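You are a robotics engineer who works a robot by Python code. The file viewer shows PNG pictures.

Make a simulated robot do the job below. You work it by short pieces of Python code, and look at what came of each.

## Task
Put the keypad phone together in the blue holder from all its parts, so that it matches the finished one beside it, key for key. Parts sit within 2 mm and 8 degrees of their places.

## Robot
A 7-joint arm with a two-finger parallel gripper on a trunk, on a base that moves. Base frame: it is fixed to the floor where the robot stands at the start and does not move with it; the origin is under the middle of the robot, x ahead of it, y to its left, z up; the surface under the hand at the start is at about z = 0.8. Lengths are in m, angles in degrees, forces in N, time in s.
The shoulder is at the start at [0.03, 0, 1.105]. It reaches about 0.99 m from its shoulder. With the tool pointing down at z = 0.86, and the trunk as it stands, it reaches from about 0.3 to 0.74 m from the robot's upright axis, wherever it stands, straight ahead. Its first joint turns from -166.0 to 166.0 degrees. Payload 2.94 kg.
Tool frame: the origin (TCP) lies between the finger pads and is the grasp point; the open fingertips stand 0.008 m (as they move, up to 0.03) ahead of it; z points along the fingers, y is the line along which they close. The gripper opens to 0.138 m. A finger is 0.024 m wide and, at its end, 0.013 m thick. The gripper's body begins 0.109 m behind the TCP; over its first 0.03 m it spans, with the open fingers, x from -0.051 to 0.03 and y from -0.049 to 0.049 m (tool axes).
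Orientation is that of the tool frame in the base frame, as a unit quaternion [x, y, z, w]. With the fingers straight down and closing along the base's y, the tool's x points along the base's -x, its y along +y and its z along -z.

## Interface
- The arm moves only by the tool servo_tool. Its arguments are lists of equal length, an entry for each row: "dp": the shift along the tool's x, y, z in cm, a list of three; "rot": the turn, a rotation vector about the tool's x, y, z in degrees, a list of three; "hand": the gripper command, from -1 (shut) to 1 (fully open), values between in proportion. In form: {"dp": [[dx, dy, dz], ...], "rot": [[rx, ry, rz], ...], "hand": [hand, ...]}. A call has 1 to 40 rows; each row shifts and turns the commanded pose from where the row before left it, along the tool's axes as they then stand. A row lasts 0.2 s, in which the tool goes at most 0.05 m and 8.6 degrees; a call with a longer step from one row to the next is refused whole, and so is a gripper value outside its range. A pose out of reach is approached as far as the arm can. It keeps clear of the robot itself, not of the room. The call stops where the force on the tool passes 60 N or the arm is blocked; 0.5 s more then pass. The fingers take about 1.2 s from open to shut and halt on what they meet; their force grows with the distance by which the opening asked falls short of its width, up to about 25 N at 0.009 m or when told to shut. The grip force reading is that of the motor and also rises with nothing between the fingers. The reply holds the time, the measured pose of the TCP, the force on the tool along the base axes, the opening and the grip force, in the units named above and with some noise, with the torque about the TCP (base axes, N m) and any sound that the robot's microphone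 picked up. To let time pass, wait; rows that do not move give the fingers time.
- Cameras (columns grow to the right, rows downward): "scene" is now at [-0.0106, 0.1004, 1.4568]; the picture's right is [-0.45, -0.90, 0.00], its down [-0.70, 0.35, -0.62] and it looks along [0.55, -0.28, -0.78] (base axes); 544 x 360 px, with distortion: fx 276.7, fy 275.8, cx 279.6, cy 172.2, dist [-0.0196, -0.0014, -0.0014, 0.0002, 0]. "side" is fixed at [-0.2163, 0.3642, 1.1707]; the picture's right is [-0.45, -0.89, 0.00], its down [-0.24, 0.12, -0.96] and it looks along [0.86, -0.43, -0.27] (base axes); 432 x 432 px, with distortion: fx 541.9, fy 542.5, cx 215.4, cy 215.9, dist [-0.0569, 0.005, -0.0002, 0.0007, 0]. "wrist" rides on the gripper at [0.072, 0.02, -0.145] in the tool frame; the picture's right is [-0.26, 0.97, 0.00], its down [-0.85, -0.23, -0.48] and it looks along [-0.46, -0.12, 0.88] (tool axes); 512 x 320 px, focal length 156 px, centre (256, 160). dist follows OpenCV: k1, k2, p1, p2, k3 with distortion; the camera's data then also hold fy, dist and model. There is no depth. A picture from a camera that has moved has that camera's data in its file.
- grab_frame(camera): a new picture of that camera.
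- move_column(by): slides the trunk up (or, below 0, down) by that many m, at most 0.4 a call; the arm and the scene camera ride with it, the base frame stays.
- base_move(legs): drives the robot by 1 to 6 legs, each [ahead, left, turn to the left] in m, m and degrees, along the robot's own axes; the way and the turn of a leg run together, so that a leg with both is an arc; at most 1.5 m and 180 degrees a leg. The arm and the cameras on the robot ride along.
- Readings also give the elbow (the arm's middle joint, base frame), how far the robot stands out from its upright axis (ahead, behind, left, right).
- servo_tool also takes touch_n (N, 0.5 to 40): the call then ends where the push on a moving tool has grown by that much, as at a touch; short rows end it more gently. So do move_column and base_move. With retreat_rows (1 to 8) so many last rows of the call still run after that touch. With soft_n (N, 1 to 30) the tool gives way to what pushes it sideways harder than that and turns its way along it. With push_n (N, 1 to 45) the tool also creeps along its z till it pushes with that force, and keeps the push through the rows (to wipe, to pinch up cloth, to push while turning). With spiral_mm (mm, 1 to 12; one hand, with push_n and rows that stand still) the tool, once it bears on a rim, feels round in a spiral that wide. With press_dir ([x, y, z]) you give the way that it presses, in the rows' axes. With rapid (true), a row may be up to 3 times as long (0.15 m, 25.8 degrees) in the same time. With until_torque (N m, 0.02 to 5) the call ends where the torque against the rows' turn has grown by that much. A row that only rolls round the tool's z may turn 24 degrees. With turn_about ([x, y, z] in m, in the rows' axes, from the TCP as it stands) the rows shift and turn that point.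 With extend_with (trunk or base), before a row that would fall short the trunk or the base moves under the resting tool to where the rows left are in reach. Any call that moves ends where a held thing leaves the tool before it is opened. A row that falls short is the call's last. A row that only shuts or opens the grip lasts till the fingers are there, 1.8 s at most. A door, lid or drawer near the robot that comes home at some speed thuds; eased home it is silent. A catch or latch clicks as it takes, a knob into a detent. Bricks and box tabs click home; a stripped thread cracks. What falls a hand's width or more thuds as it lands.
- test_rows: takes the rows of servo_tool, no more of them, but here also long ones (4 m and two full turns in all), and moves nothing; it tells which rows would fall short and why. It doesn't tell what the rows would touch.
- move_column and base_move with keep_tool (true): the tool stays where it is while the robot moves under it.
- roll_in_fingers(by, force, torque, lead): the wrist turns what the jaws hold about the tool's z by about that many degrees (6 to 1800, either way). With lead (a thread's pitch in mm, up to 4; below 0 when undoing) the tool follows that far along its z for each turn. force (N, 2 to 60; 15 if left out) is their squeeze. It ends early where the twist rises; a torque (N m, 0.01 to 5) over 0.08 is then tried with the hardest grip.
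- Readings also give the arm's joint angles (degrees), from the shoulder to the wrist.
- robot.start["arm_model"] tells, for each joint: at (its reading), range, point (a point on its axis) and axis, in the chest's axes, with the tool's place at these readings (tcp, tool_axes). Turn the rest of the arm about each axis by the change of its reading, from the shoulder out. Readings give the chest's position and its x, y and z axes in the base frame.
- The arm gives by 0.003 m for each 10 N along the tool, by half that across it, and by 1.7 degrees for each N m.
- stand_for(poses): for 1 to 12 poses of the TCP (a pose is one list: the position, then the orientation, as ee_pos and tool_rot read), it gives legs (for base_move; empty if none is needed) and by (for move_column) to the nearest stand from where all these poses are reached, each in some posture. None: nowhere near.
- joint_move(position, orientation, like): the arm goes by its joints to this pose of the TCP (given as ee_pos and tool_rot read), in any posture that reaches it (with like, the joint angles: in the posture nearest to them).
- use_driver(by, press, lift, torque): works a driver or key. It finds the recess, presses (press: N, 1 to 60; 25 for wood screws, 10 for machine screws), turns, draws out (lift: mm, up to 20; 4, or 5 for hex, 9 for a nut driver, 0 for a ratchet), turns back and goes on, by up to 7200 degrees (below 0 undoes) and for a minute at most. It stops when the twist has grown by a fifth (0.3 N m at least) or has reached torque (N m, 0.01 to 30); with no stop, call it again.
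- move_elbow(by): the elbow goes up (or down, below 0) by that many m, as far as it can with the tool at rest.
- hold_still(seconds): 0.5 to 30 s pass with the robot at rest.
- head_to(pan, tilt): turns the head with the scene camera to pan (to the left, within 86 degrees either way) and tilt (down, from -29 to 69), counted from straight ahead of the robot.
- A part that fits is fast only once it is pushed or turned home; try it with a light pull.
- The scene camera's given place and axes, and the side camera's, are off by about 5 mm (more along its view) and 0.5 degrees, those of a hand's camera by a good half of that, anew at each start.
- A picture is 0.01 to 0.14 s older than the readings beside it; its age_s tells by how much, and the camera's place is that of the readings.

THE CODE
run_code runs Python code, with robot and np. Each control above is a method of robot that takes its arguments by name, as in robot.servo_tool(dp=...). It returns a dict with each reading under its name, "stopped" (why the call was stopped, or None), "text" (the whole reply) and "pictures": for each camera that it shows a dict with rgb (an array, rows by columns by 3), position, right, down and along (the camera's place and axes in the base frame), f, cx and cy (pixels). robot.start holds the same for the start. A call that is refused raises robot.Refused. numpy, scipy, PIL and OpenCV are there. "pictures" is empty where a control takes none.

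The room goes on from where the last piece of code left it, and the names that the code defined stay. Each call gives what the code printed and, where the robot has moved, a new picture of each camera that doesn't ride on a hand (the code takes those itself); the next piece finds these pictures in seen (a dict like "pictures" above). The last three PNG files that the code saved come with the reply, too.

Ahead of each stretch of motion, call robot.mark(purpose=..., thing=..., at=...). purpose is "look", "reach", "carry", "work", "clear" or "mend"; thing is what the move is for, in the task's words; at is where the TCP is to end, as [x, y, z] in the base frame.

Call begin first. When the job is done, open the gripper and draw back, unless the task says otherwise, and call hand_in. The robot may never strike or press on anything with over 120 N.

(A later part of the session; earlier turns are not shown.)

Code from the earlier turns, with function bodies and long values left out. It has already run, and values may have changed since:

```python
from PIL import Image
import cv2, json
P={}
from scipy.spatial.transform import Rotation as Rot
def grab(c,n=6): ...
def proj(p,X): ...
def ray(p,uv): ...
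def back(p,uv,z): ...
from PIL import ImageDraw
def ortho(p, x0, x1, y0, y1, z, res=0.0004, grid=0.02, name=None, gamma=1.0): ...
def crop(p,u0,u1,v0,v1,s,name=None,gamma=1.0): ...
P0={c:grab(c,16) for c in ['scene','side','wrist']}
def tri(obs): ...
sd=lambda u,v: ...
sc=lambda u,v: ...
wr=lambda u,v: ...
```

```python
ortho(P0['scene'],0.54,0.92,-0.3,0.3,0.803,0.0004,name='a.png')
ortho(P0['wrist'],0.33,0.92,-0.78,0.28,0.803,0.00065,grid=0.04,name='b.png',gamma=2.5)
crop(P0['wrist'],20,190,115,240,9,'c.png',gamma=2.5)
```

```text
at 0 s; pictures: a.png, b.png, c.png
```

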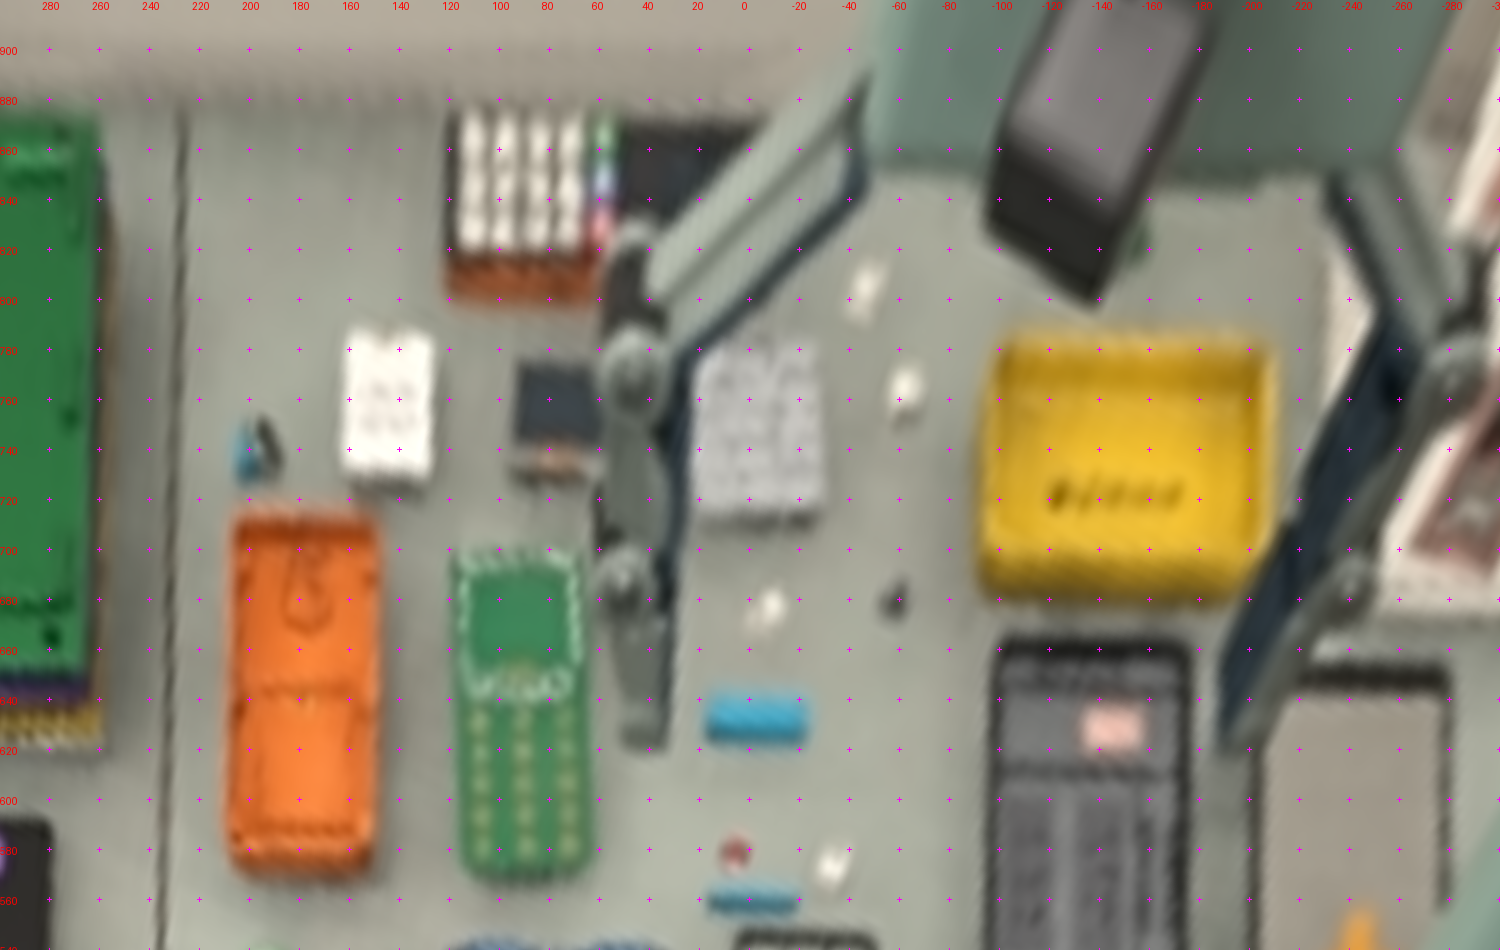

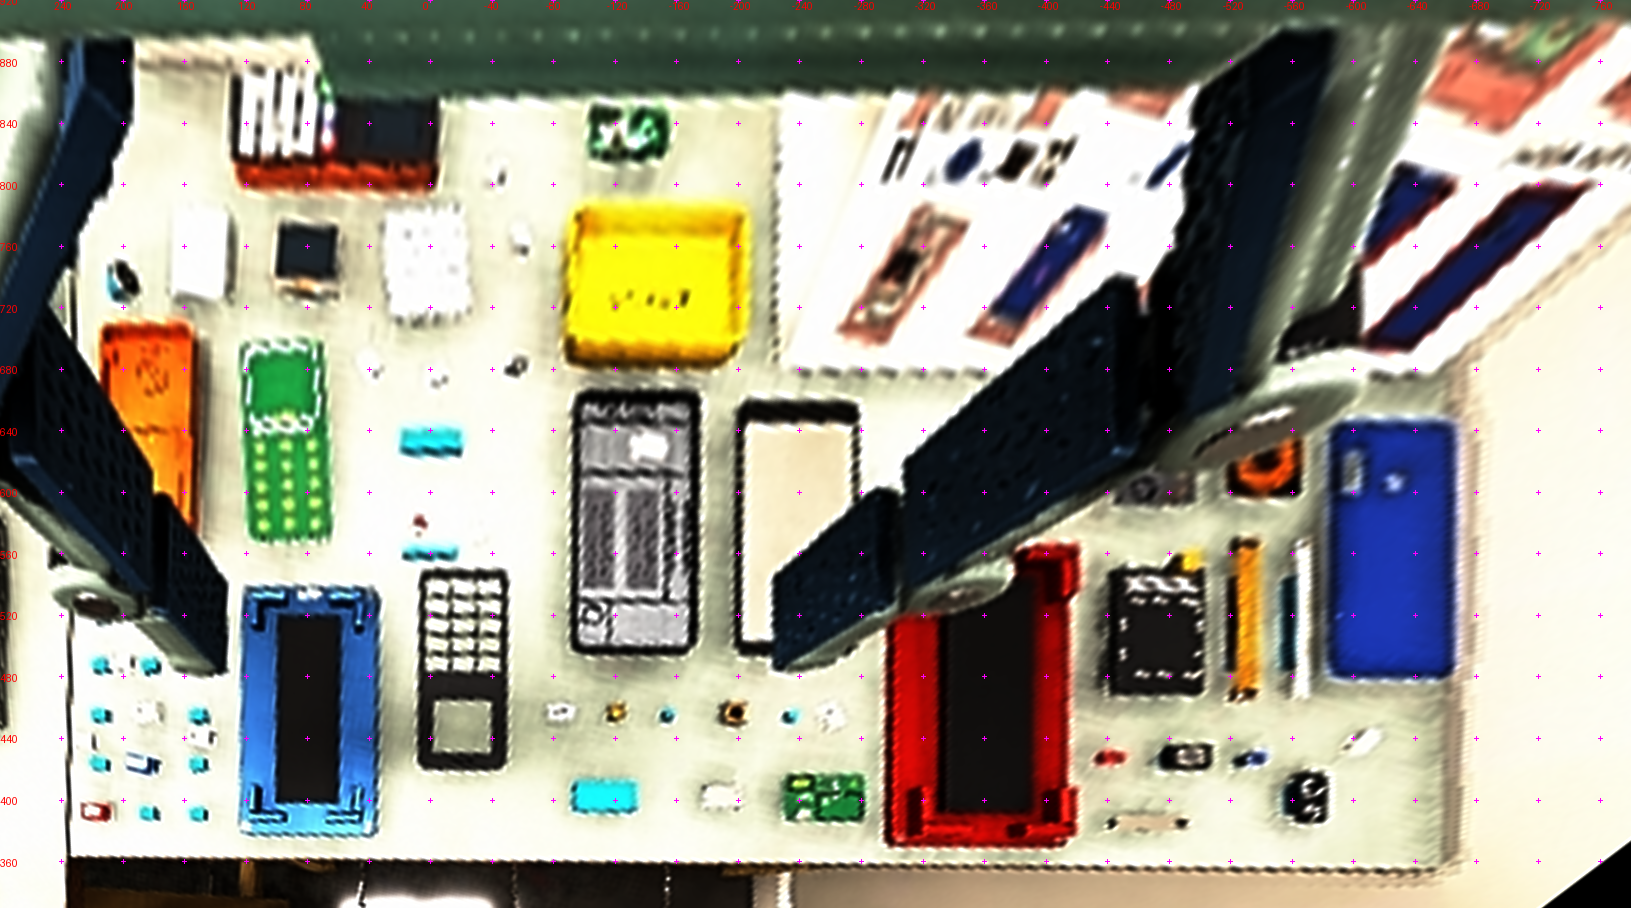

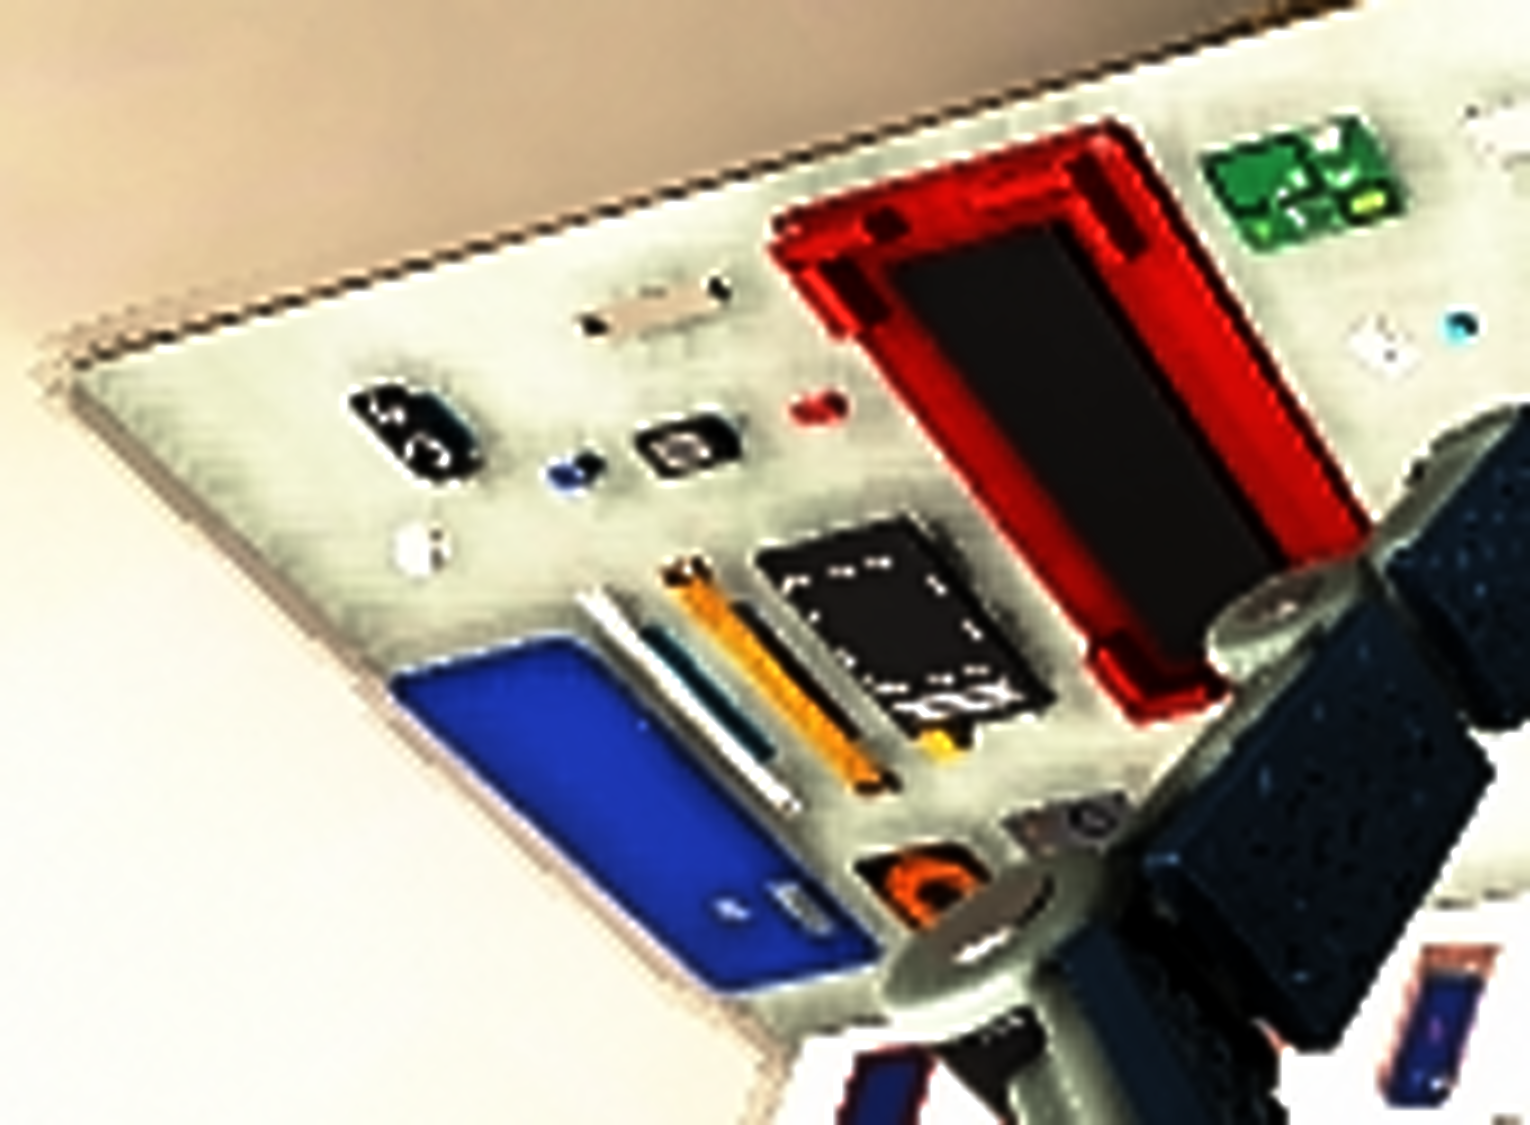

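```python
print('feet scene',back(P0['scene'],np.array([[680,912],[650,1000],[632,1010],[610,925]])/3,0.0).round(3))
print('wheels wrist',back(P0['wrist'],np.array([[625,145],[830,75]])/3,0.05).round(3))
q=[0,1,0,0]
poses=[[0.80,-0.047,0.83]+q,[0.74,0.195,0.83]+q,[0.436,-0.605,0.83]+q,[0.41,0.06,0.85]+q,[0.41,0.06,0.90]+q,[0.39,0.216,0.83]+q,[0.80,-0.047,0.89]+q]
r=robot.stand_for(poses=poses); print(r['text'])
crop(P0['scene'],130,330,200,360,7,'a.png',gamma=0.6)
crop(P0['wrist'],140,400,0,120,6,'b.png',gamma=0.8)
```

```text
feet scene [[0.396 0.187 0.   ]
 [0.296 0.273 0.   ]
 [0.295 0.302 0.   ]
 [0.427 0.296 0.   ]]
wheels wrist [[ 0.12  -0.227  0.05 ]
 [ 0.12   0.19   0.05 ]]
legs: [[0.225, -0.15, 0.0]]
by: -0.1
at 0 s; pictures: scene, side, a.png, b.png
```

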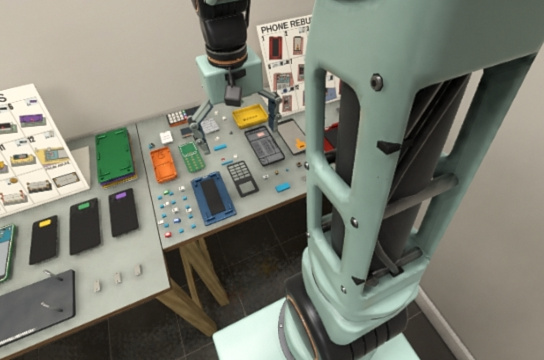

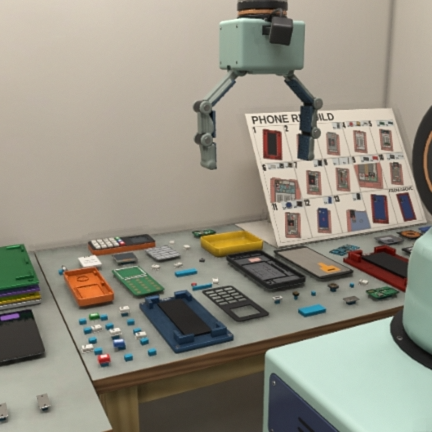

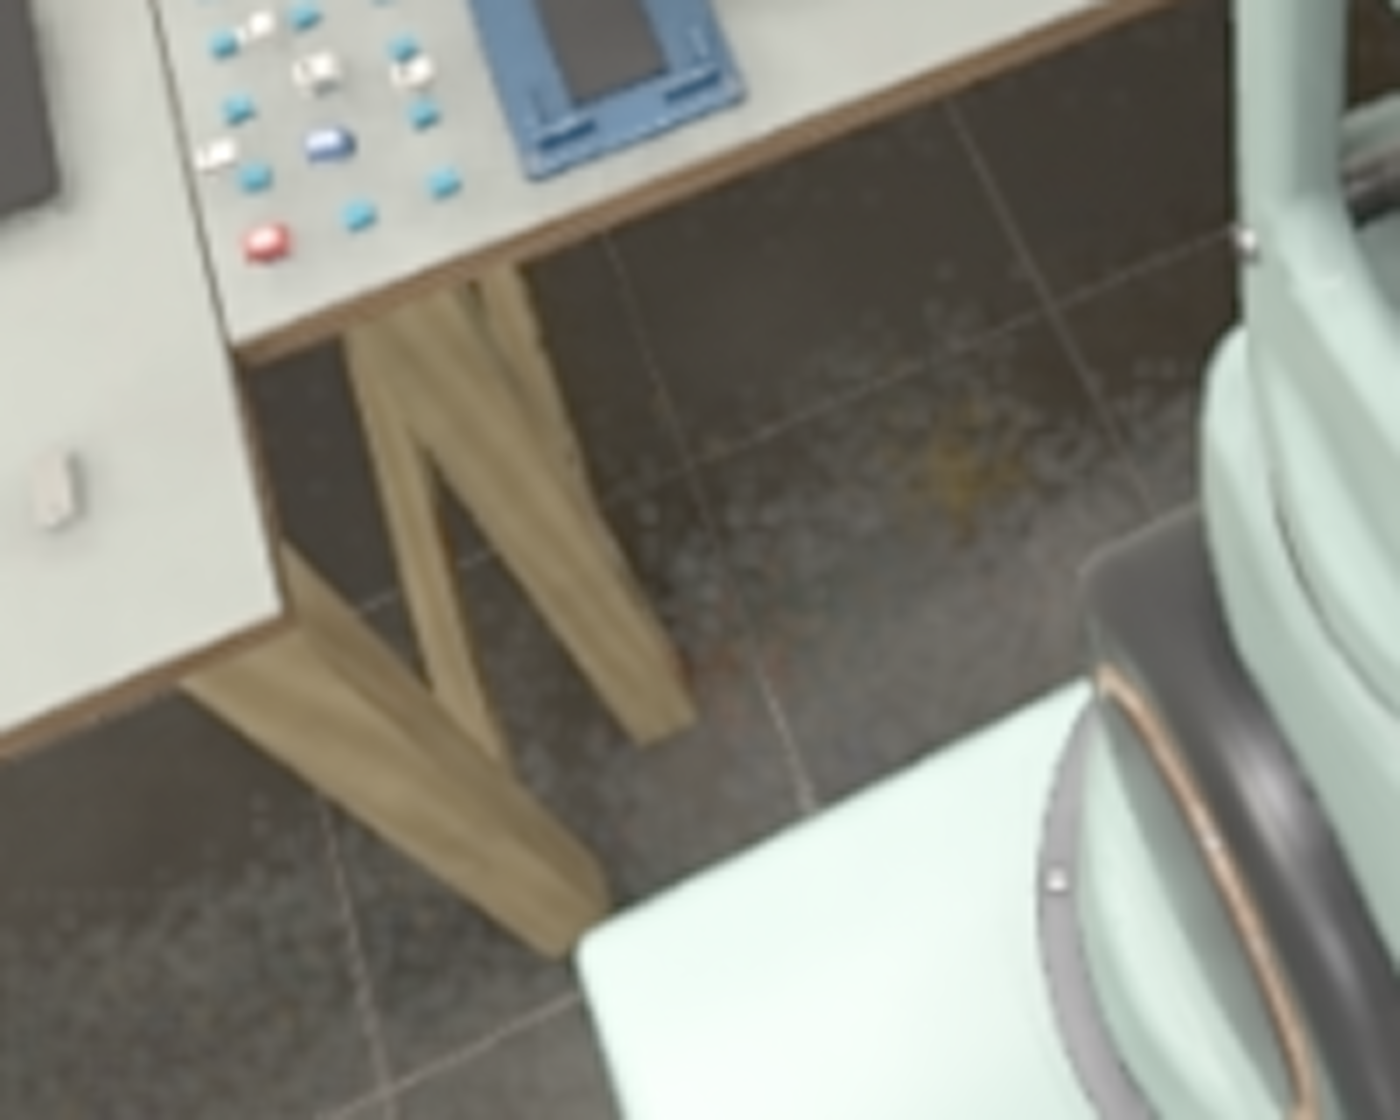

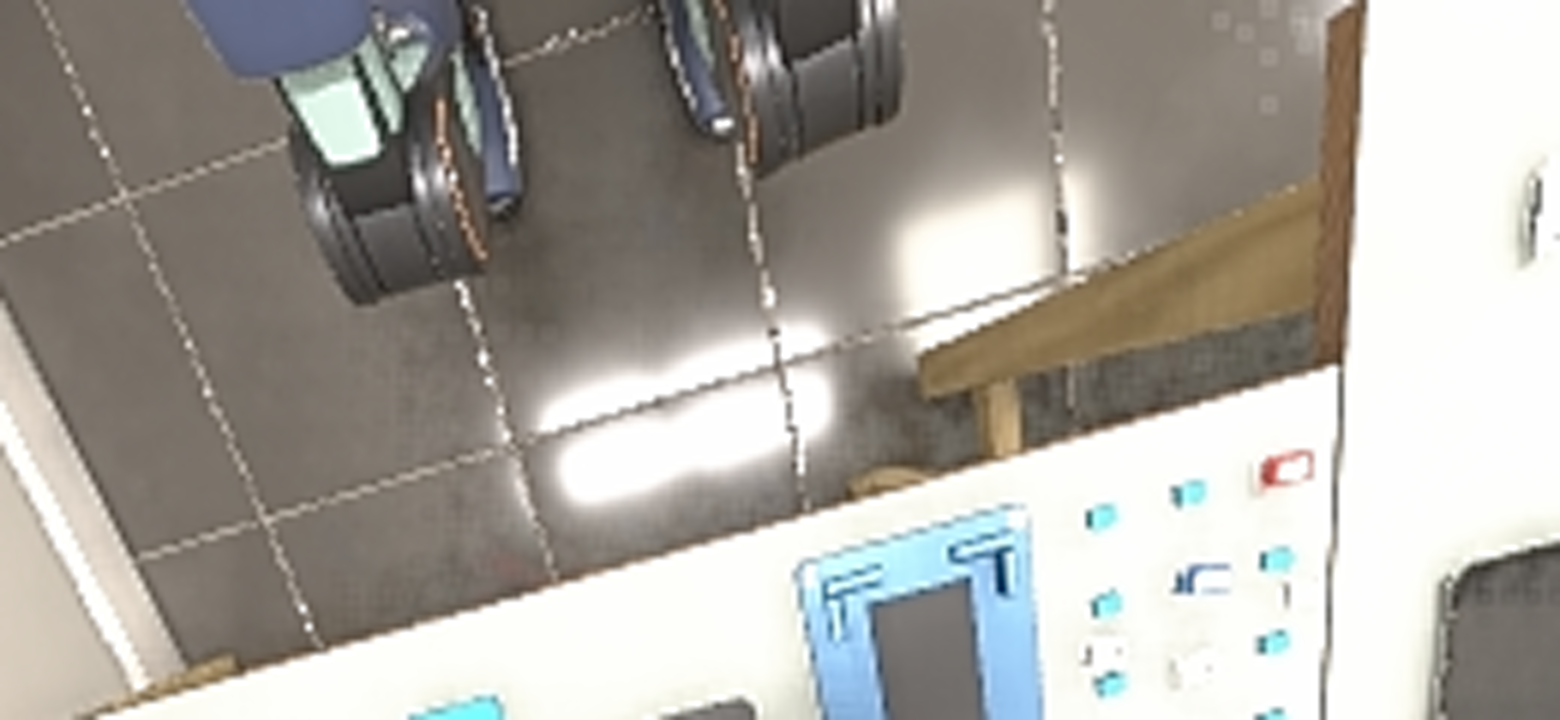

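```python
for i in range(4):
    p=robot.grab_frame(camera='wrist')['pictures']['wrist']; print(p['position'],p['along'],p['right'])
print('trunk corner',tri([(P0['scene'],(641/3,1002/3)),(P0['side'],(803/3,1058/3))]))
print('neighbour table corner',back(P0['scene'],np.array([508/3,862/3]),0.8))
robot.mark(purpose='reach',thing='back shell of the keypad phone',at=[0.50,-0.08,1.047])
r=robot.base_move(legs=[[0.10,-0.07,0]])
print(r['text']); LAST=r
```

```text
[0.3317 0.0097 1.1927] [ 0.4594 -0.1225 -0.8798] [0.2607 0.9655 0.0017]
[0.3317 0.0097 1.1927] [ 0.4594 -0.1225 -0.8798] [0.2607 0.9655 0.0017]
[0.3317 0.0097 1.1927] [ 0.4594 -0.1225 -0.8798] [0.2607 0.9655 0.0017]
[0.3317 0.0097 1.1927] [ 0.4594 -0.1225 -0.8798] [0.2607 0.9655 0.0017]
trunk corner (array([0.09566113, 0.16399898, 0.95711741]), [0.1, 0.1])
neighbour table corner [0.26428271 0.24533513 0.8       ]
t: 1.5
ee_pos: [0.5028, -0.0802, 1.0475]
tool_rot: [0.0, 1.0, 0.001, -0.001]
wrist_force: [-0.2, -0.6, -0.7]
wrist_torque: [-0.04, 0.02, 0.02]
grip_width: 0.1381
gripper_force: 0.0
joint angles: [0.5, 2.9, -1.2, 116.6, 0.1, 60.5, -1.7]
elbow: [0.1821, -0.0698, 1.4634]
trunk travel left (down, up): [-0.325, 0.129]
robot x, y, heading: [0.1018, -0.0702, 0.1]
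stands out: [0.455, 0.283, 0.283, 0.283]
chest position: [0.1001, -0.07, 1.1044]
chest axes: [[1.0, 0.0, -0.0002], [0.0, 1.0, 0.0], [0.0002, 0.0, 1.0]]
head pan, tilt: [-26.5, 51.7]
at 1 s; pictures: scene, side
```

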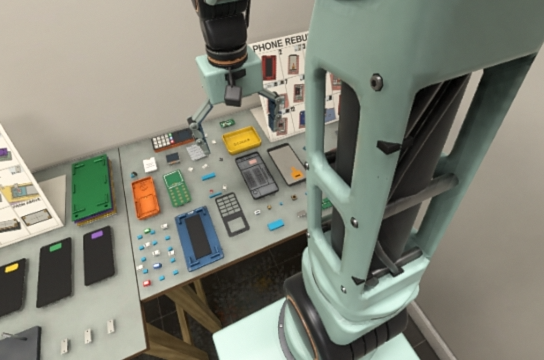

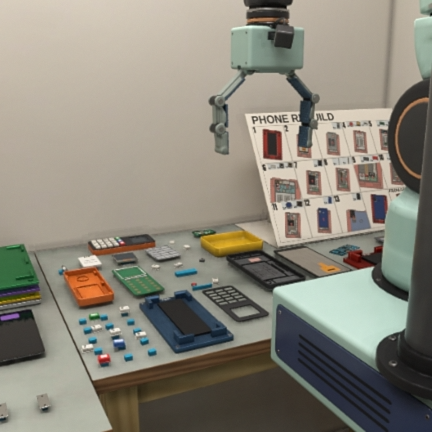

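```python
import pickle,os
SH={}   # named shots
def shot(name,cams=('wrist',),n=6):
    d={c:grab(c,n) for c in cams}
    d['ee']=np.array(LAST['ee_pos']); d['q']=np.array(LAST['tool_rot']); d['w']=LAST['grip_width']
    SH[name]=d
    return d
SH['s0']=dict(P0,ee=np.array(robot.start['ee_pos']),q=np.array(robot.start['tool_rot']),w=0.138)
S=shot('s1',('scene','side','wrist'),12)
R0=Rot.from_quat([0,1,0,0])
def ori(yaw=0,pitch=0,roll=0):
    # yaw about base z; pitch>0: fingers swing ahead (camera side goes down)
    return Rot.from_euler('z',yaw,degrees=True)*Rot.from_euler('y',-pitch,degrees=True)*Rot.from_euler('x',roll,degrees=True)*R0
def hand_of(w): return float(np.clip(2*w/0.138-1,-1,1))
CMD=dict(p=np.array(LAST['ee_pos']),R=Rot.from_quat(LAST['tool_rot']),h=1.0)
def rows_from(poses,p,R):
    dp=[];rot=[];hand=[]
    for (p1,R1,h) in poses:
        dp.append((R.inv().apply(p1-p)*100).tolist()); rot.append(np.degrees((R.inv()*R1).as_rotvec()).tolist()); hand.append(float(h))
        p,R=p1,R1
    return dict(dp=dp,rot=rot,hand=hand)
print(S['wrist']['position'],S['wrist']['along'])
ortho(S['scene'],0.34,0.90,-0.15,0.26,0.803,0.0004,name='a.png')
crop(S['wrist'],0,512,0,320,3,'b.png',gamma=2)
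crop(S['side'],190,350,20,170,7,'c.png')
```

```text
[ 0.4311 -0.0607  1.1932] [ 0.4585 -0.1247 -0.8799]
at 1 s; pictures: a.png, b.png, c.png
```

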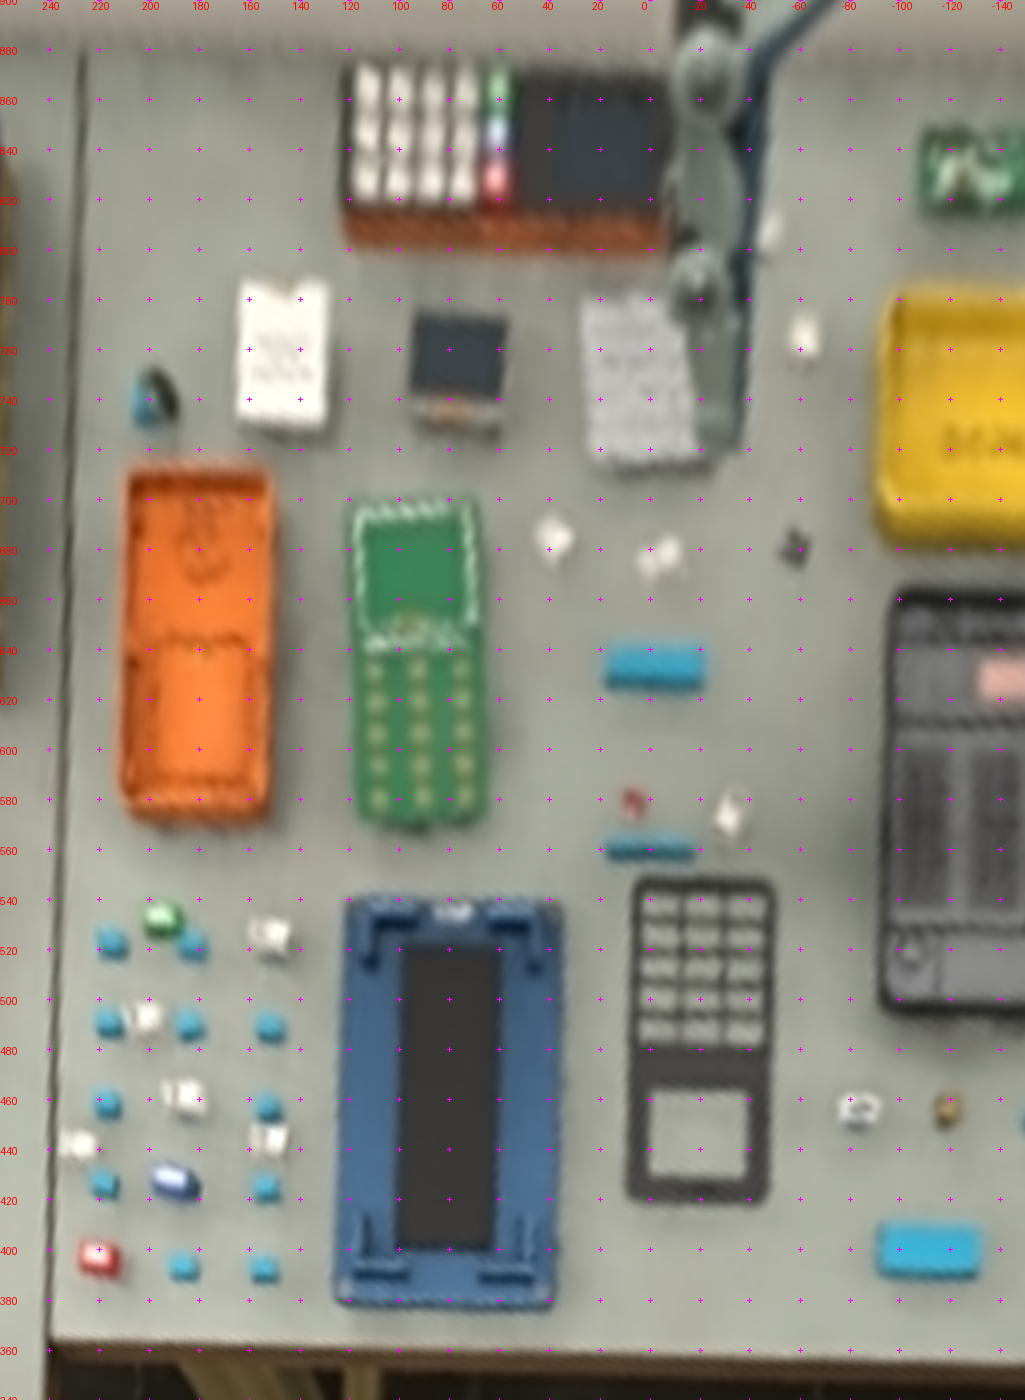

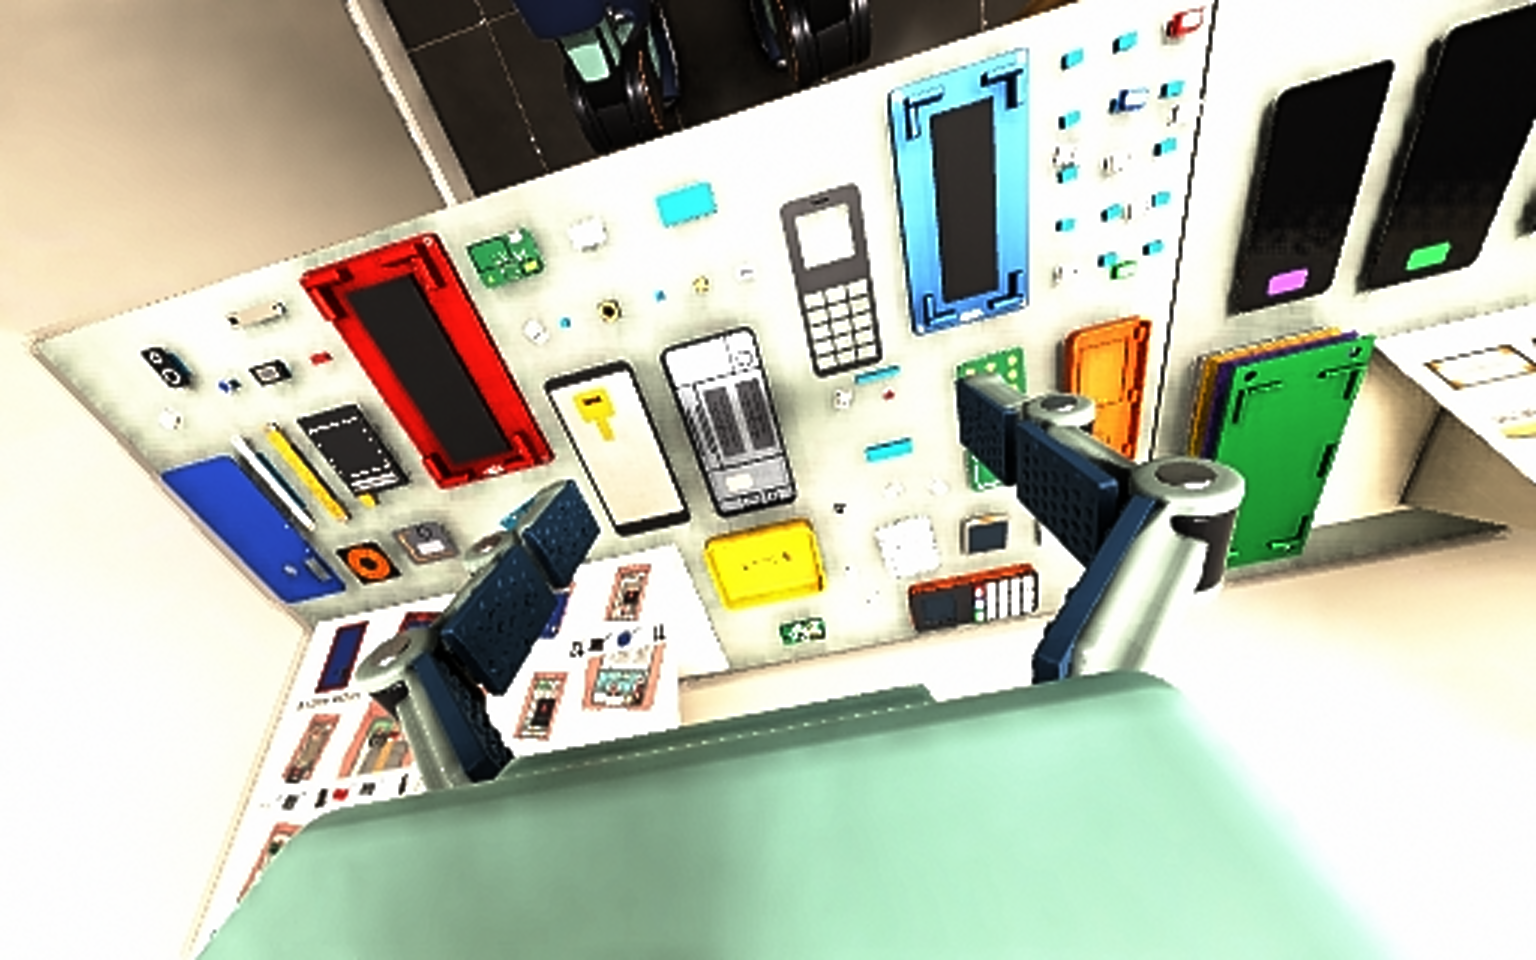

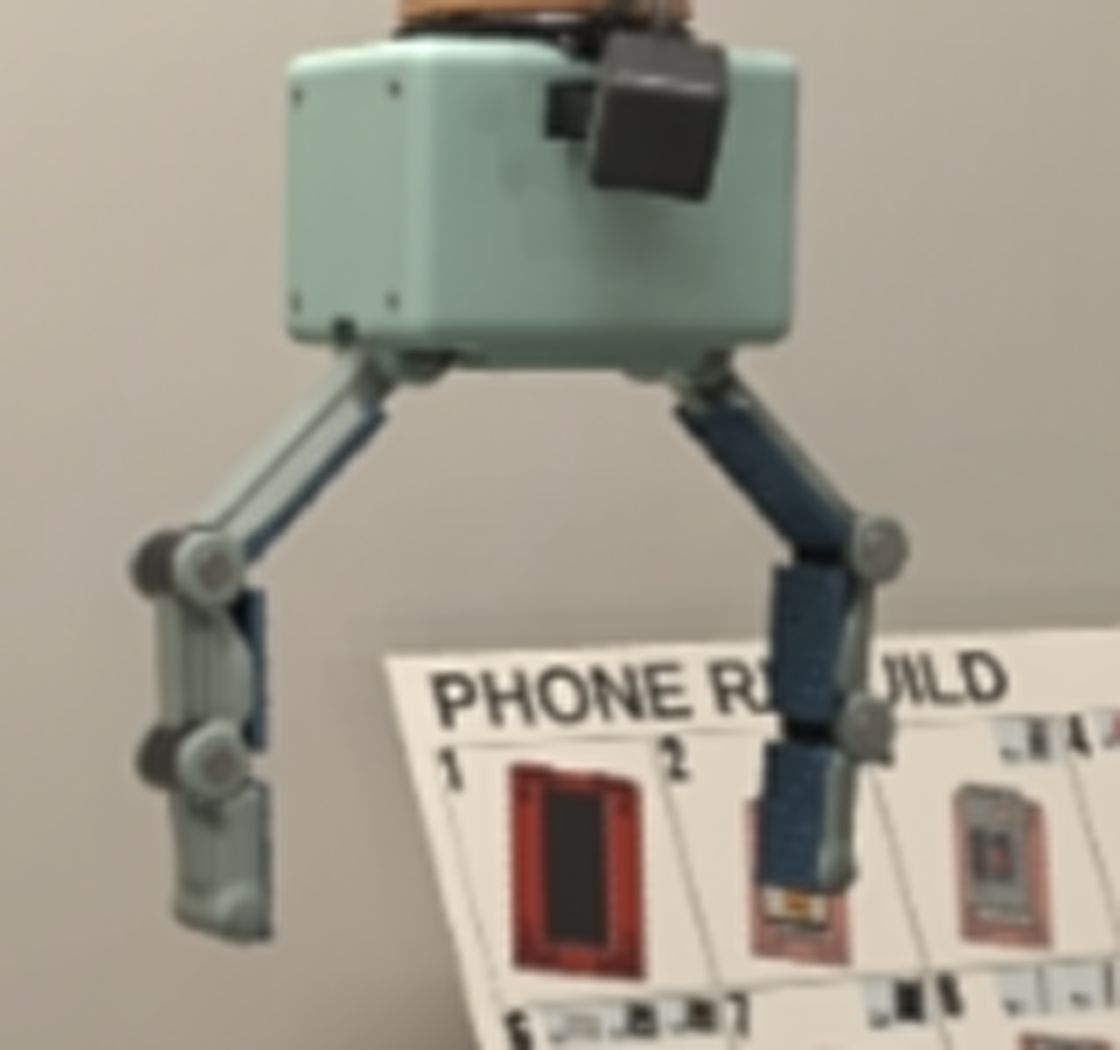

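```python
def tool_of(S):
    return S['ee'],Rot.from_quat(S['q'])
# nominal camera in tool frame
p,R=tool_of(SH['s1']); w=SH['s1']['wrist']
Cn=R.inv().apply(w['position']-p); An=R.inv().apply(np.array([w['right'],w['down'],w['along']]))
print(Cn,An)
p0,R0_=tool_of(SH['s0']); w0=SH['s0']['wrist']
print(R0_.inv().apply(w0['position']-p0),R0_.inv().apply(np.array([w0['right'],w0['down'],w0['along']])))
# side-camera points on plane x = tool x -0.013 (near face of the fingers)
def side_on_x(u,v,x):
    c=SH['s1']['side']; d=ray(c,np.array([190+(u+.5)/7-.5,20+(v+.5)/7-.5])); t=(x-c['position'][0])/d[0]
    return R.inv().apply(c['position']+d*t-p).round(4)
for n,(u,v) in dict(kL=(211,567),dL=(211,762),tipL=(268,940),kR=(882,550),dR=(868,727),tipR=(815,892),pivL=(420,358),pivR=(705,365)).items():
    print(n,side_on_x(u,v,p[0]-(0.012 if 'tip' in n else 0.015)))
print('model corners')
sc1=SH['s1']['scene']
print(back(P0['side'],np.array([[50+335/7,220+187/7],[50+305/7,220+152/7],[50+505/7,220+160/7],[50+472/7,220+126/7]]),0.82).round(4))
print(back(sc1,proj(sc1,np.array([[0.828,0.114,0.803],[0.865,0.114,0.803],[0.828,0.062,0.803],[0.865,0.061,0.803]])),0.82).round(4))
```

```text
[ 0.07199122  0.01979122 -0.14551702] [[-0.26140261  0.96519739  0.00200759]
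 [-0.84834744 -0.22874744 -0.47735609]
 [-0.46025863 -0.12645863  0.87873008]]
[ 0.07209142  0.02039142 -0.14561562] [[-2.60698010e-01  9.65501990e-01 -2.90396019e-04]
 [-8.48247043e-01 -2.29247043e-01 -4.77556894e-01]
 [-4.61158433e-01 -1.24258433e-01  8.78632683e-01]]
kL [ 0.0151  0.0864 -0.0697]
dL [ 0.0151  0.0862 -0.0299]
tipL [0.012  0.071  0.0088]
kR [ 0.0151 -0.0824 -0.069 ]
dR [ 0.0151 -0.0808 -0.0296]
tipR [ 0.012  -0.0704  0.0077]
pivL [ 0.0152  0.038  -0.1111]
pivR [ 0.0152 -0.033  -0.1094]
model corners
[[0.7909 0.1213 0.82  ]
 [0.8253 0.1212 0.82  ]
 [0.7925 0.0711 0.82  ]
 [0.8271 0.0706 0.82  ]]
[[0.8088 0.1119 0.82  ]
 [0.8448 0.1119 0.82  ]
 [0.8088 0.0612 0.82  ]
 [0.8448 0.0602 0.82  ]]
at 1 s; pictures: none, as the robot has not moved
```

```python
Cn=np.array([0.072,0.0201,-0.1455]); 
An=np.array([[-0.2610,0.9653,0.0008],[-0.8483,-0.2290,-0.4775],[-0.4607,-0.1254,0.8787]])
u_,s_,v_=np.linalg.svd(An); An=u_@v_
def ext(w): return 0.008-0.041+np.sqrt(0.0634**2-(w/2-0.0207)**2)
def box(x0,x1,y0,y1,z0,z1): return np.array([[x,y,z] for x in(x0,x1) for y in(y0,y1) for z in(z0,z1)])
def hand_boxes(w):
    e=ext(w); B=[]
    for s in(1,-1):
        ys=sorted([s*w/2,s*(w/2+0.014)]); B.append((-0.012,0.012,ys[0],ys[1],e-0.03,e))
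        ys=sorted([s*w/2,s*(w/2+0.025)]); B.append((-0.016,0.016,ys[0],ys[1],e-0.088,e-0.028))
        ys=sorted([s*min(0.02,w/2),s*max(0.046,w/2+0.01)]); B.append((-0.014,0.014,ys[0],ys[1],-0.11,e-0.08))
    B.append((-0.051,0.03,-0.05,0.05,-0.175,-0.109)); B.append((0.05,0.10,0.0,0.045,-0.18,-0.135)); B.append((-0.05,0.05,-0.05,0.05,-0.32,-0.175))
    return B
def hand_pts(w): return np.vstack([box(*b) for b in hand_boxes(w)])
def cam_at(p,R): 
    A=R.apply(An); return dict(position=p+R.apply(Cn),right=A[0],down=A[1],along=A[2],f=156.4,cx=256.,cy=160.)
def occluded(p,R,w,X):
    Xt=R.inv().apply(X-p); oc=np.zeros(len(X),bool)
    for b in hand_boxes(w)[:7]:
        lo=np.array(b[0::2]); hi=np.array(b[1::2]); d=Xt-Cn
        t1=(lo-Cn)/d; t2=(hi-Cn)/d; tn=np.minimum(t1,t2).max(1); tf=np.maximum(t1,t2).min(1)
        oc|=(tn<tf)&(tn<1)&(tf>0)
    return oc
def mmpx(c,X):
    out=[]
    for x in X:
        J=(proj(c,np.array([x+[1e-3,0,0],x+[0,1e-3,0]]))-proj(c,x)); out.append(1/np.linalg.svd(J)[1][::-1])
    return np.array(out)
T=np.array([[x,y,0.817] for x in(0.806,0.856) for y in(0.055,0.12)])
rng=np.random.default_rng(0); res=[]
sh=np.array([0.13,-0.07,1.105])
for yaw in (-90,-60,-30,0,30,45,60,75,90):
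  best=None
  for pitch in (0,15,30,40):
    for roll in (-45,-30,-15,0,15,30,45):
        Rr=ori(yaw,pitch,roll); tilt=np.degrees(np.arccos(-Rr.apply([0,0,1])[2]))
        if tilt>48: continue
        hp=Rr.apply(hand_pts(0.075)); z=0.845-hp[:,2].min()
        for dx in (0,0.02,0.04,0.07):
            x=0.845-hp[:,0].max()-dx
            for y in np.arange(-0.12,0.25,0.015):
                p=np.array([x,y,z]); c=cam_at(p,Rr)
                if ((T-c['position'])@c['along']).min()<0.02: continue
                uv=proj(c,T)
                if uv[:,0].min()<6 or uv[:,0].max()>506 or uv[:,1].min()<6 or uv[:,1].max()>314: continue
                if np.linalg.norm(p+Rr.apply([0,0,-0.272])-sh)>0.70: continue
                if occluded(p,Rr,0.075,T).any(): continue
                m=mmpx(c,T).mean()
                if best is None or m<best[0]: best=(round(m,3),yaw,pitch,roll,p.round(3),uv.round(0).tolist())
  print(best)
```

```text
(np.float64(0.86), -90, 0, -15, array([0.694, 0.045, 0.886]), [[362.0, 108.0], [365.0, 38.0], [419.0, 97.0], [437.0, 15.0]])
(np.float64(0.796), -60, 0, -15, array([ 0.706, -0.03 ,  0.886]), [[381.0, 91.0], [437.0, 8.0], [429.0, 106.0], [502.0, 25.0]])
(np.float64(0.81), -30, 15, -30, array([ 0.758, -0.03 ,  0.897]), [[370.0, 100.0], [481.0, 40.0], [396.0, 134.0], [505.0, 95.0]])
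(np.float64(0.894), 0, 15, -45, array([ 0.807, -0.015,  0.902]), [[360.0, 105.0], [476.0, 97.0], [362.0, 145.0], [452.0, 153.0]])
(np.float64(0.894), 30, 30, 30, array([0.788, 0.21 , 0.894]), [[11.0, 114.0], [135.0, 122.0], [36.0, 167.0], [134.0, 160.0]])
(np.float64(0.885), 45, 30, 30, array([0.76 , 0.195, 0.894]), [[26.0, 103.0], [141.0, 129.0], [20.0, 158.0], [125.0, 165.0]])
(np.float64(0.756), 60, 40, 15, array([0.781, 0.195, 0.884]), [[30.0, 18.0], [161.0, 89.0], [10.0, 84.0], [132.0, 123.0]])
(np.float64(0.825), 75, 30, 15, array([0.745, 0.18 , 0.886]), [[73.0, 35.0], [159.0, 106.0], [20.0, 76.0], [120.0, 131.0]])
(np.float64(0.801), 90, 15, 15, array([0.714, 0.18 , 0.887]), [[86.0, 25.0], [143.0, 105.0], [15.0, 43.0], [93.0, 120.0]])
at 1 s; pictures: none, as the robot has not moved
```

```python
K=np.array([[0.523,0.151,0.81],[0.492,0.201,0.804],[0.459,0.186,0.81],[0.442,0.151,0.804],[0.442,0.229,0.804],[0.53,0.196,0.804],[0.425,0.19,0.808],[0.393,0.22,0.81]])
H=np.array([[0.38,0.125,0.805],[0.38,0.038,0.805],[0.54,0.12,0.805],[0.54,0.034,0.805]])
for yaw in (-20,0,15):
 for pitch in (0,15,25,35,45):
    Rr=ori(yaw,pitch,0); hp=Rr.apply(hand_pts(0.085)); z=0.843-hp[:,2].min(); best=None
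    for x in np.arange(0.44,0.66,0.005):
        for y in np.arange(0.08,0.24,0.01):
            p=np.array([x,y,z]); c=cam_at(p,Rr); uv=proj(c,K)
            if ((K-c['position'])@c['along']).min()<0.02 or uv[:,0].min()<12 or uv[:,0].max()>500 or uv[:,1].min()<12: continue
            if occluded(p,Rr,0.085,K).any(): continue
            m=mmpx(c,K[:5]).mean()
            if best is None or m<best[0]: best=(round(m,3),yaw,pitch,p.round(3),mmpx(c,K[:5]).round(2).tolist(),proj(c,H).round(0).tolist())
    print(best)
```

```text
(np.float64(1.24), -20, 0, array([0.53, 0.19, 0.87]), [[1.59, 1.41], [1.31, 1.25], [1.24, 1.09], [1.35, 1.11], [1.13, 0.94]], [[134.0, 65.0], [94.0, 110.0], [223.0, 165.0], [184.0, 190.0]])
(np.float64(1.274), -20, 15, array([0.505, 0.19 , 0.872]), [[1.9, 1.48], [1.37, 1.29], [1.22, 1.11], [1.36, 1.08], [1.04, 0.89]], [[131.0, 71.0], [92.0, 117.0], [230.0, 162.0], [194.0, 183.0]])
(np.float64(1.293), -20, 25, array([0.515, 0.22 , 0.872]), [[2.2, 1.44], [1.48, 1.23], [1.33, 1.01], [1.48, 0.96], [0.99, 0.83]], [[84.0, 75.0], [54.0, 122.0], [210.0, 157.0], [177.0, 176.0]])
(np.float64(1.33), -20, 35, array([0.515, 0.23 , 0.872]), [[2.56, 1.41], [1.61, 1.17], [1.42, 0.94], [1.58, 0.88], [0.95, 0.77]], [[55.0, 80.0], [31.0, 126.0], [202.0, 151.0], [171.0, 168.0]])
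(np.float64(1.362), -20, 45, array([0.515, 0.23 , 0.87 ]), [[2.98, 1.36], [1.74, 1.09], [1.51, 0.87], [1.68, 0.79], [0.9, 0.69]], [[26.0, 84.0], [8.0, 130.0], [199.0, 143.0], [167.0, 159.0]])
(np.float64(1.243), 0, 0, array([0.51, 0.16, 0.87]), [[1.55, 1.42], [1.37, 1.27], [1.21, 1.11], [1.23, 1.1], [1.18, 0.98]], [[191.0, 30.0], [121.0, 56.0], [236.0, 160.0], [184.0, 172.0]])
(np.float64(1.278), 0, 15, array([0.5  , 0.2  , 0.872]), [[1.89, 1.44], [1.46, 1.33], [1.21, 1.12], [1.25, 1.01], [1.1, 0.97]], [[137.0, 32.0], [59.0, 61.0], [211.0, 158.0], [163.0, 170.0]])
(np.float64(1.289), 0, 25, array([0.5  , 0.23 , 0.872]), [[2.18, 1.38], [1.57, 1.26], [1.3, 1.02], [1.32, 0.88], [1.02, 0.95]], [[80.0, 31.0], [-4.0, 65.0], [190.0, 154.0], [143.0, 166.0]])
(np.float64(1.353), 0, 35, array([0.49 , 0.22 , 0.872]), [[2.53, 1.4], [1.75, 1.26], [1.37, 1.03], [1.35, 0.87], [1.01, 0.96]], [[75.0, 35.0], [-18.0, 73.0], [196.0, 149.0], [149.0, 161.0]])
(np.float64(1.41), 0, 45, array([0.49, 0.23, 0.87]), [[3.01, 1.34], [1.96, 1.19], [1.52, 0.94], [1.45, 0.77], [1.04, 0.88]], [[27.0, 41.0], [-76.0, 84.0], [186.0, 143.0], [138.0, 156.0]])
(np.float64(1.22), 15, 0, array([0.52, 0.18, 0.87]), [[1.5, 1.37], [1.35, 1.29], [1.19, 1.09], [1.19, 1.02], [1.2, 1.0]], [[199.0, -1.0], [111.0, -0.0], [215.0, 148.0], [156.0, 149.0]])
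(np.float64(1.234), 15, 15, array([0.5  , 0.23 , 0.872]), [[1.82, 1.31], [1.47, 1.29], [1.22, 1.04], [1.19, 0.88], [1.11, 1.02]], [[119.0, -6.0], [1.0, -8.0], [179.0, 150.0], [119.0, 152.0]])
(np.float64(1.267), 15, 25, array([0.49 , 0.23 , 0.872]), [[2.06, 1.31], [1.6, 1.28], [1.26, 1.03], [1.19, 0.83], [1.07, 1.04]], [[97.0, -8.0], [-49.0, -10.0], [177.0, 148.0], [116.0, 152.0]])
(np.float64(1.296), 15, 35, array([0.485, 0.23 , 0.872]), [[2.35, 1.28], [1.75, 1.24], [1.32, 0.99], [1.19, 0.77], [1.08, 1.0]], [[65.0, -13.0], [-124.0, -14.0], [174.0, 144.0], [110.0, 150.0]])
(np.float64(1.319), 15, 45, array([0.485, 0.23 , 0.87 ]), [[2.69, 1.22], [1.92, 1.17], [1.39, 0.91], [1.19, 0.68], [1.1, 0.91]], [[16.0, -22.0], [-252.0, -20.0], [168.0, 138.0], [101.0, 147.0]])
at 1 s; pictures: none, as the robot has not moved
```

```python
from scipy.spatial.transform import Slerp
def plan(wps,vmax=0.04,rmax=7.5,blend=0.02,nmin=2,start=None):
    """wps: list of (pos,Rot or None,hand or None). Rounded polyline, eased in and out."""
    st=start or CMD
    Ps=[st['p']];Rs=[st['R']];Hs=[st['h']]
    for w in wps:
        Ps.append(np.array(w[0],float)); Rs.append(w[1] if len(w)>1 and w[1] is not None else Rs[-1]); Hs.append(w[2] if len(w)>2 and w[2] is not None else Hs[-1])
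    cost=[max(np.linalg.norm(Ps[i+1]-Ps[i])/vmax,np.degrees((Rs[i].inv()*Rs[i+1]).magnitude())/rmax,1e-3) for i in range(len(Ps)-1)]
    s=np.r_[0,np.cumsum(cost)]; tot=s[-1]
    sl=Slerp(s,Rot.concatenate(Rs)); Pa=np.array(Ps)
    def pos(t):
        for i in range(1,len(Ps)-1):
            la=np.linalg.norm(Ps[i]-Ps[i-1]); lb=np.linalg.norm(Ps[i+1]-Ps[i])
            if la<1e-6 or lb<1e-6: continue
            fa=min(blend/la,0.5); fb=min(blend/lb,0.5); ta=s[i]-fa*cost[i-1]; tb=s[i]+fb*cost[i]
            if ta<t<tb:
                u=0.5*(t-ta)/(s[i]-ta) if t<s[i] else 0.5+0.5*(t-s[i])/(tb-s[i])
                A=Ps[i]+(Ps[i-1]-Ps[i])*fa; B=Ps[i]+(Ps[i+1]-Ps[i])*fb
                return (1-u)**2*A+2*u*(1-u)*Ps[i]+u*u*B
        return np.array([np.interp(t,s,Pa[:,k]) for k in range(3)])
    n=max(nmin,int(np.ceil(tot+2.0)))
    while True:
        v=np.minimum(1,np.minimum((np.arange(n)+0.7)/2.0,(n-np.arange(n)-0.4)/2.2)); ts=np.cumsum(v)/v.sum()*tot
        poses=[(pos(t),sl(min(t,tot)),float(np.interp(t,s,Hs))) for t in ts]
        rows=rows_from(poses,st['p'],st['R'])
        if np.linalg.norm(rows['dp'],axis=1).max()<4.95 and np.linalg.norm(rows['rot'],axis=1).max()<8.5: break
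        n+=1
    return poses,rows
LOG=[]
def run(poses,rows,quiet=False,**kw):
    global LAST
    n=len(poses)
    for i in range(0,n,40):
        r=robot.servo_tool(**{k:v[i:i+40] for k,v in rows.items()},**kw); LAST=r
        if r['stopped']: break
    pm=np.array(r['ee_pos']); Rm=Rot.from_quat(r['tool_rot'])
    if r['stopped'] or 'push_n' in kw or 'soft_n' in kw: CMD.update(p=pm,R=poses[-1][1] if 'soft_n' not in kw else Rm,h=poses[-1][2])
    else: CMD.update(p=poses[-1][0],R=poses[-1][1],h=poses[-1][2])
    e=(pm-poses[-1][0])*1000; er=np.degrees((Rm*poses[-1][1].inv()).as_rotvec())
    LOG.append((r['t'],poses[-1][0],poses[-1][1].as_quat(),pm,np.array(r['tool_rot']),r['joint angles'],r['wrist_force']))
    known=('t:','ee_pos','tool_rot','wrist_force','wrist_torque','grip_width','gripper_force','joint angles','elbow','trunk travel','robot x','stands out','chest','head pan')
    extra=[l for l in r['text'].split('\n') if not l.startswith(known)]
    print(f"t={r['t']} rows={n} ee={r['ee_pos']} err_mm={e.round(1)} err_deg={er.round(2)} F={r['wrist_force']} T={r['wrist_torque']} w={r['grip_width']} gf={r['gripper_force']} stop={r['stopped']}",*extra)
    if not quiet: print('   q',r['joint angles'],'chest',r['chest position'])
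    return r
def go(wps,vmax=0.04,rmax=7.5,blend=0.02,nmin=2,hold=0,**kw):
    poses,rows=plan(wps,vmax,rmax,blend,nmin)
    if hold:
        poses=poses+[poses[-1]]*hold; rows=rows_from(poses,CMD['p'],CMD['R'])
    return run(poses,rows,**kw)
def test(wps,**kw):
    poses,rows=plan(wps,**kw); return robot.test_rows(**rows)['text']
CMD.update(p=np.array([0.503,-0.0803,1.0472]),R=Rot.from_quat([0.0,1.0,0.001,-0.001]))
robot.mark(purpose='reach',thing='orange back shell',at=[0.637,0.181,0.835])
wp=[([0.52,0.135,0.88],ori(0),hand_of(0.085))]
print(test(wp))
go(wp)
S=shot('s2',('wrist','side','scene'),10)
crop(S['wrist'],0,512,0,320,3,'a.png',gamma=1.5)
ortho(S['wrist'],0.38,0.56,0.0,0.26,0.806,0.00017,grid=0.01,name='b.png',gamma=2)
```

```text
every row is in reach
t=4.1 rows=9 ee=[0.5209, 0.1339, 0.8816] err_mm=[ 0.9 -1.1  1.6] err_deg=[-0.23 -0.   -0.23] F=[-0.3, -0.6, 0.6] T=[-0.03, 0.02, 0.0] w=0.0844 gf=0.1 stop=None joints allow a turn about the tool's z of: [200.0, -250.0]
   q [-22.0, 28.0, 6.7, 114.1, -5.3, 38.3, 32.3] chest [0.1004, -0.0704, 1.1044]
at 4 s; pictures: scene, side, a.png, b.png
```

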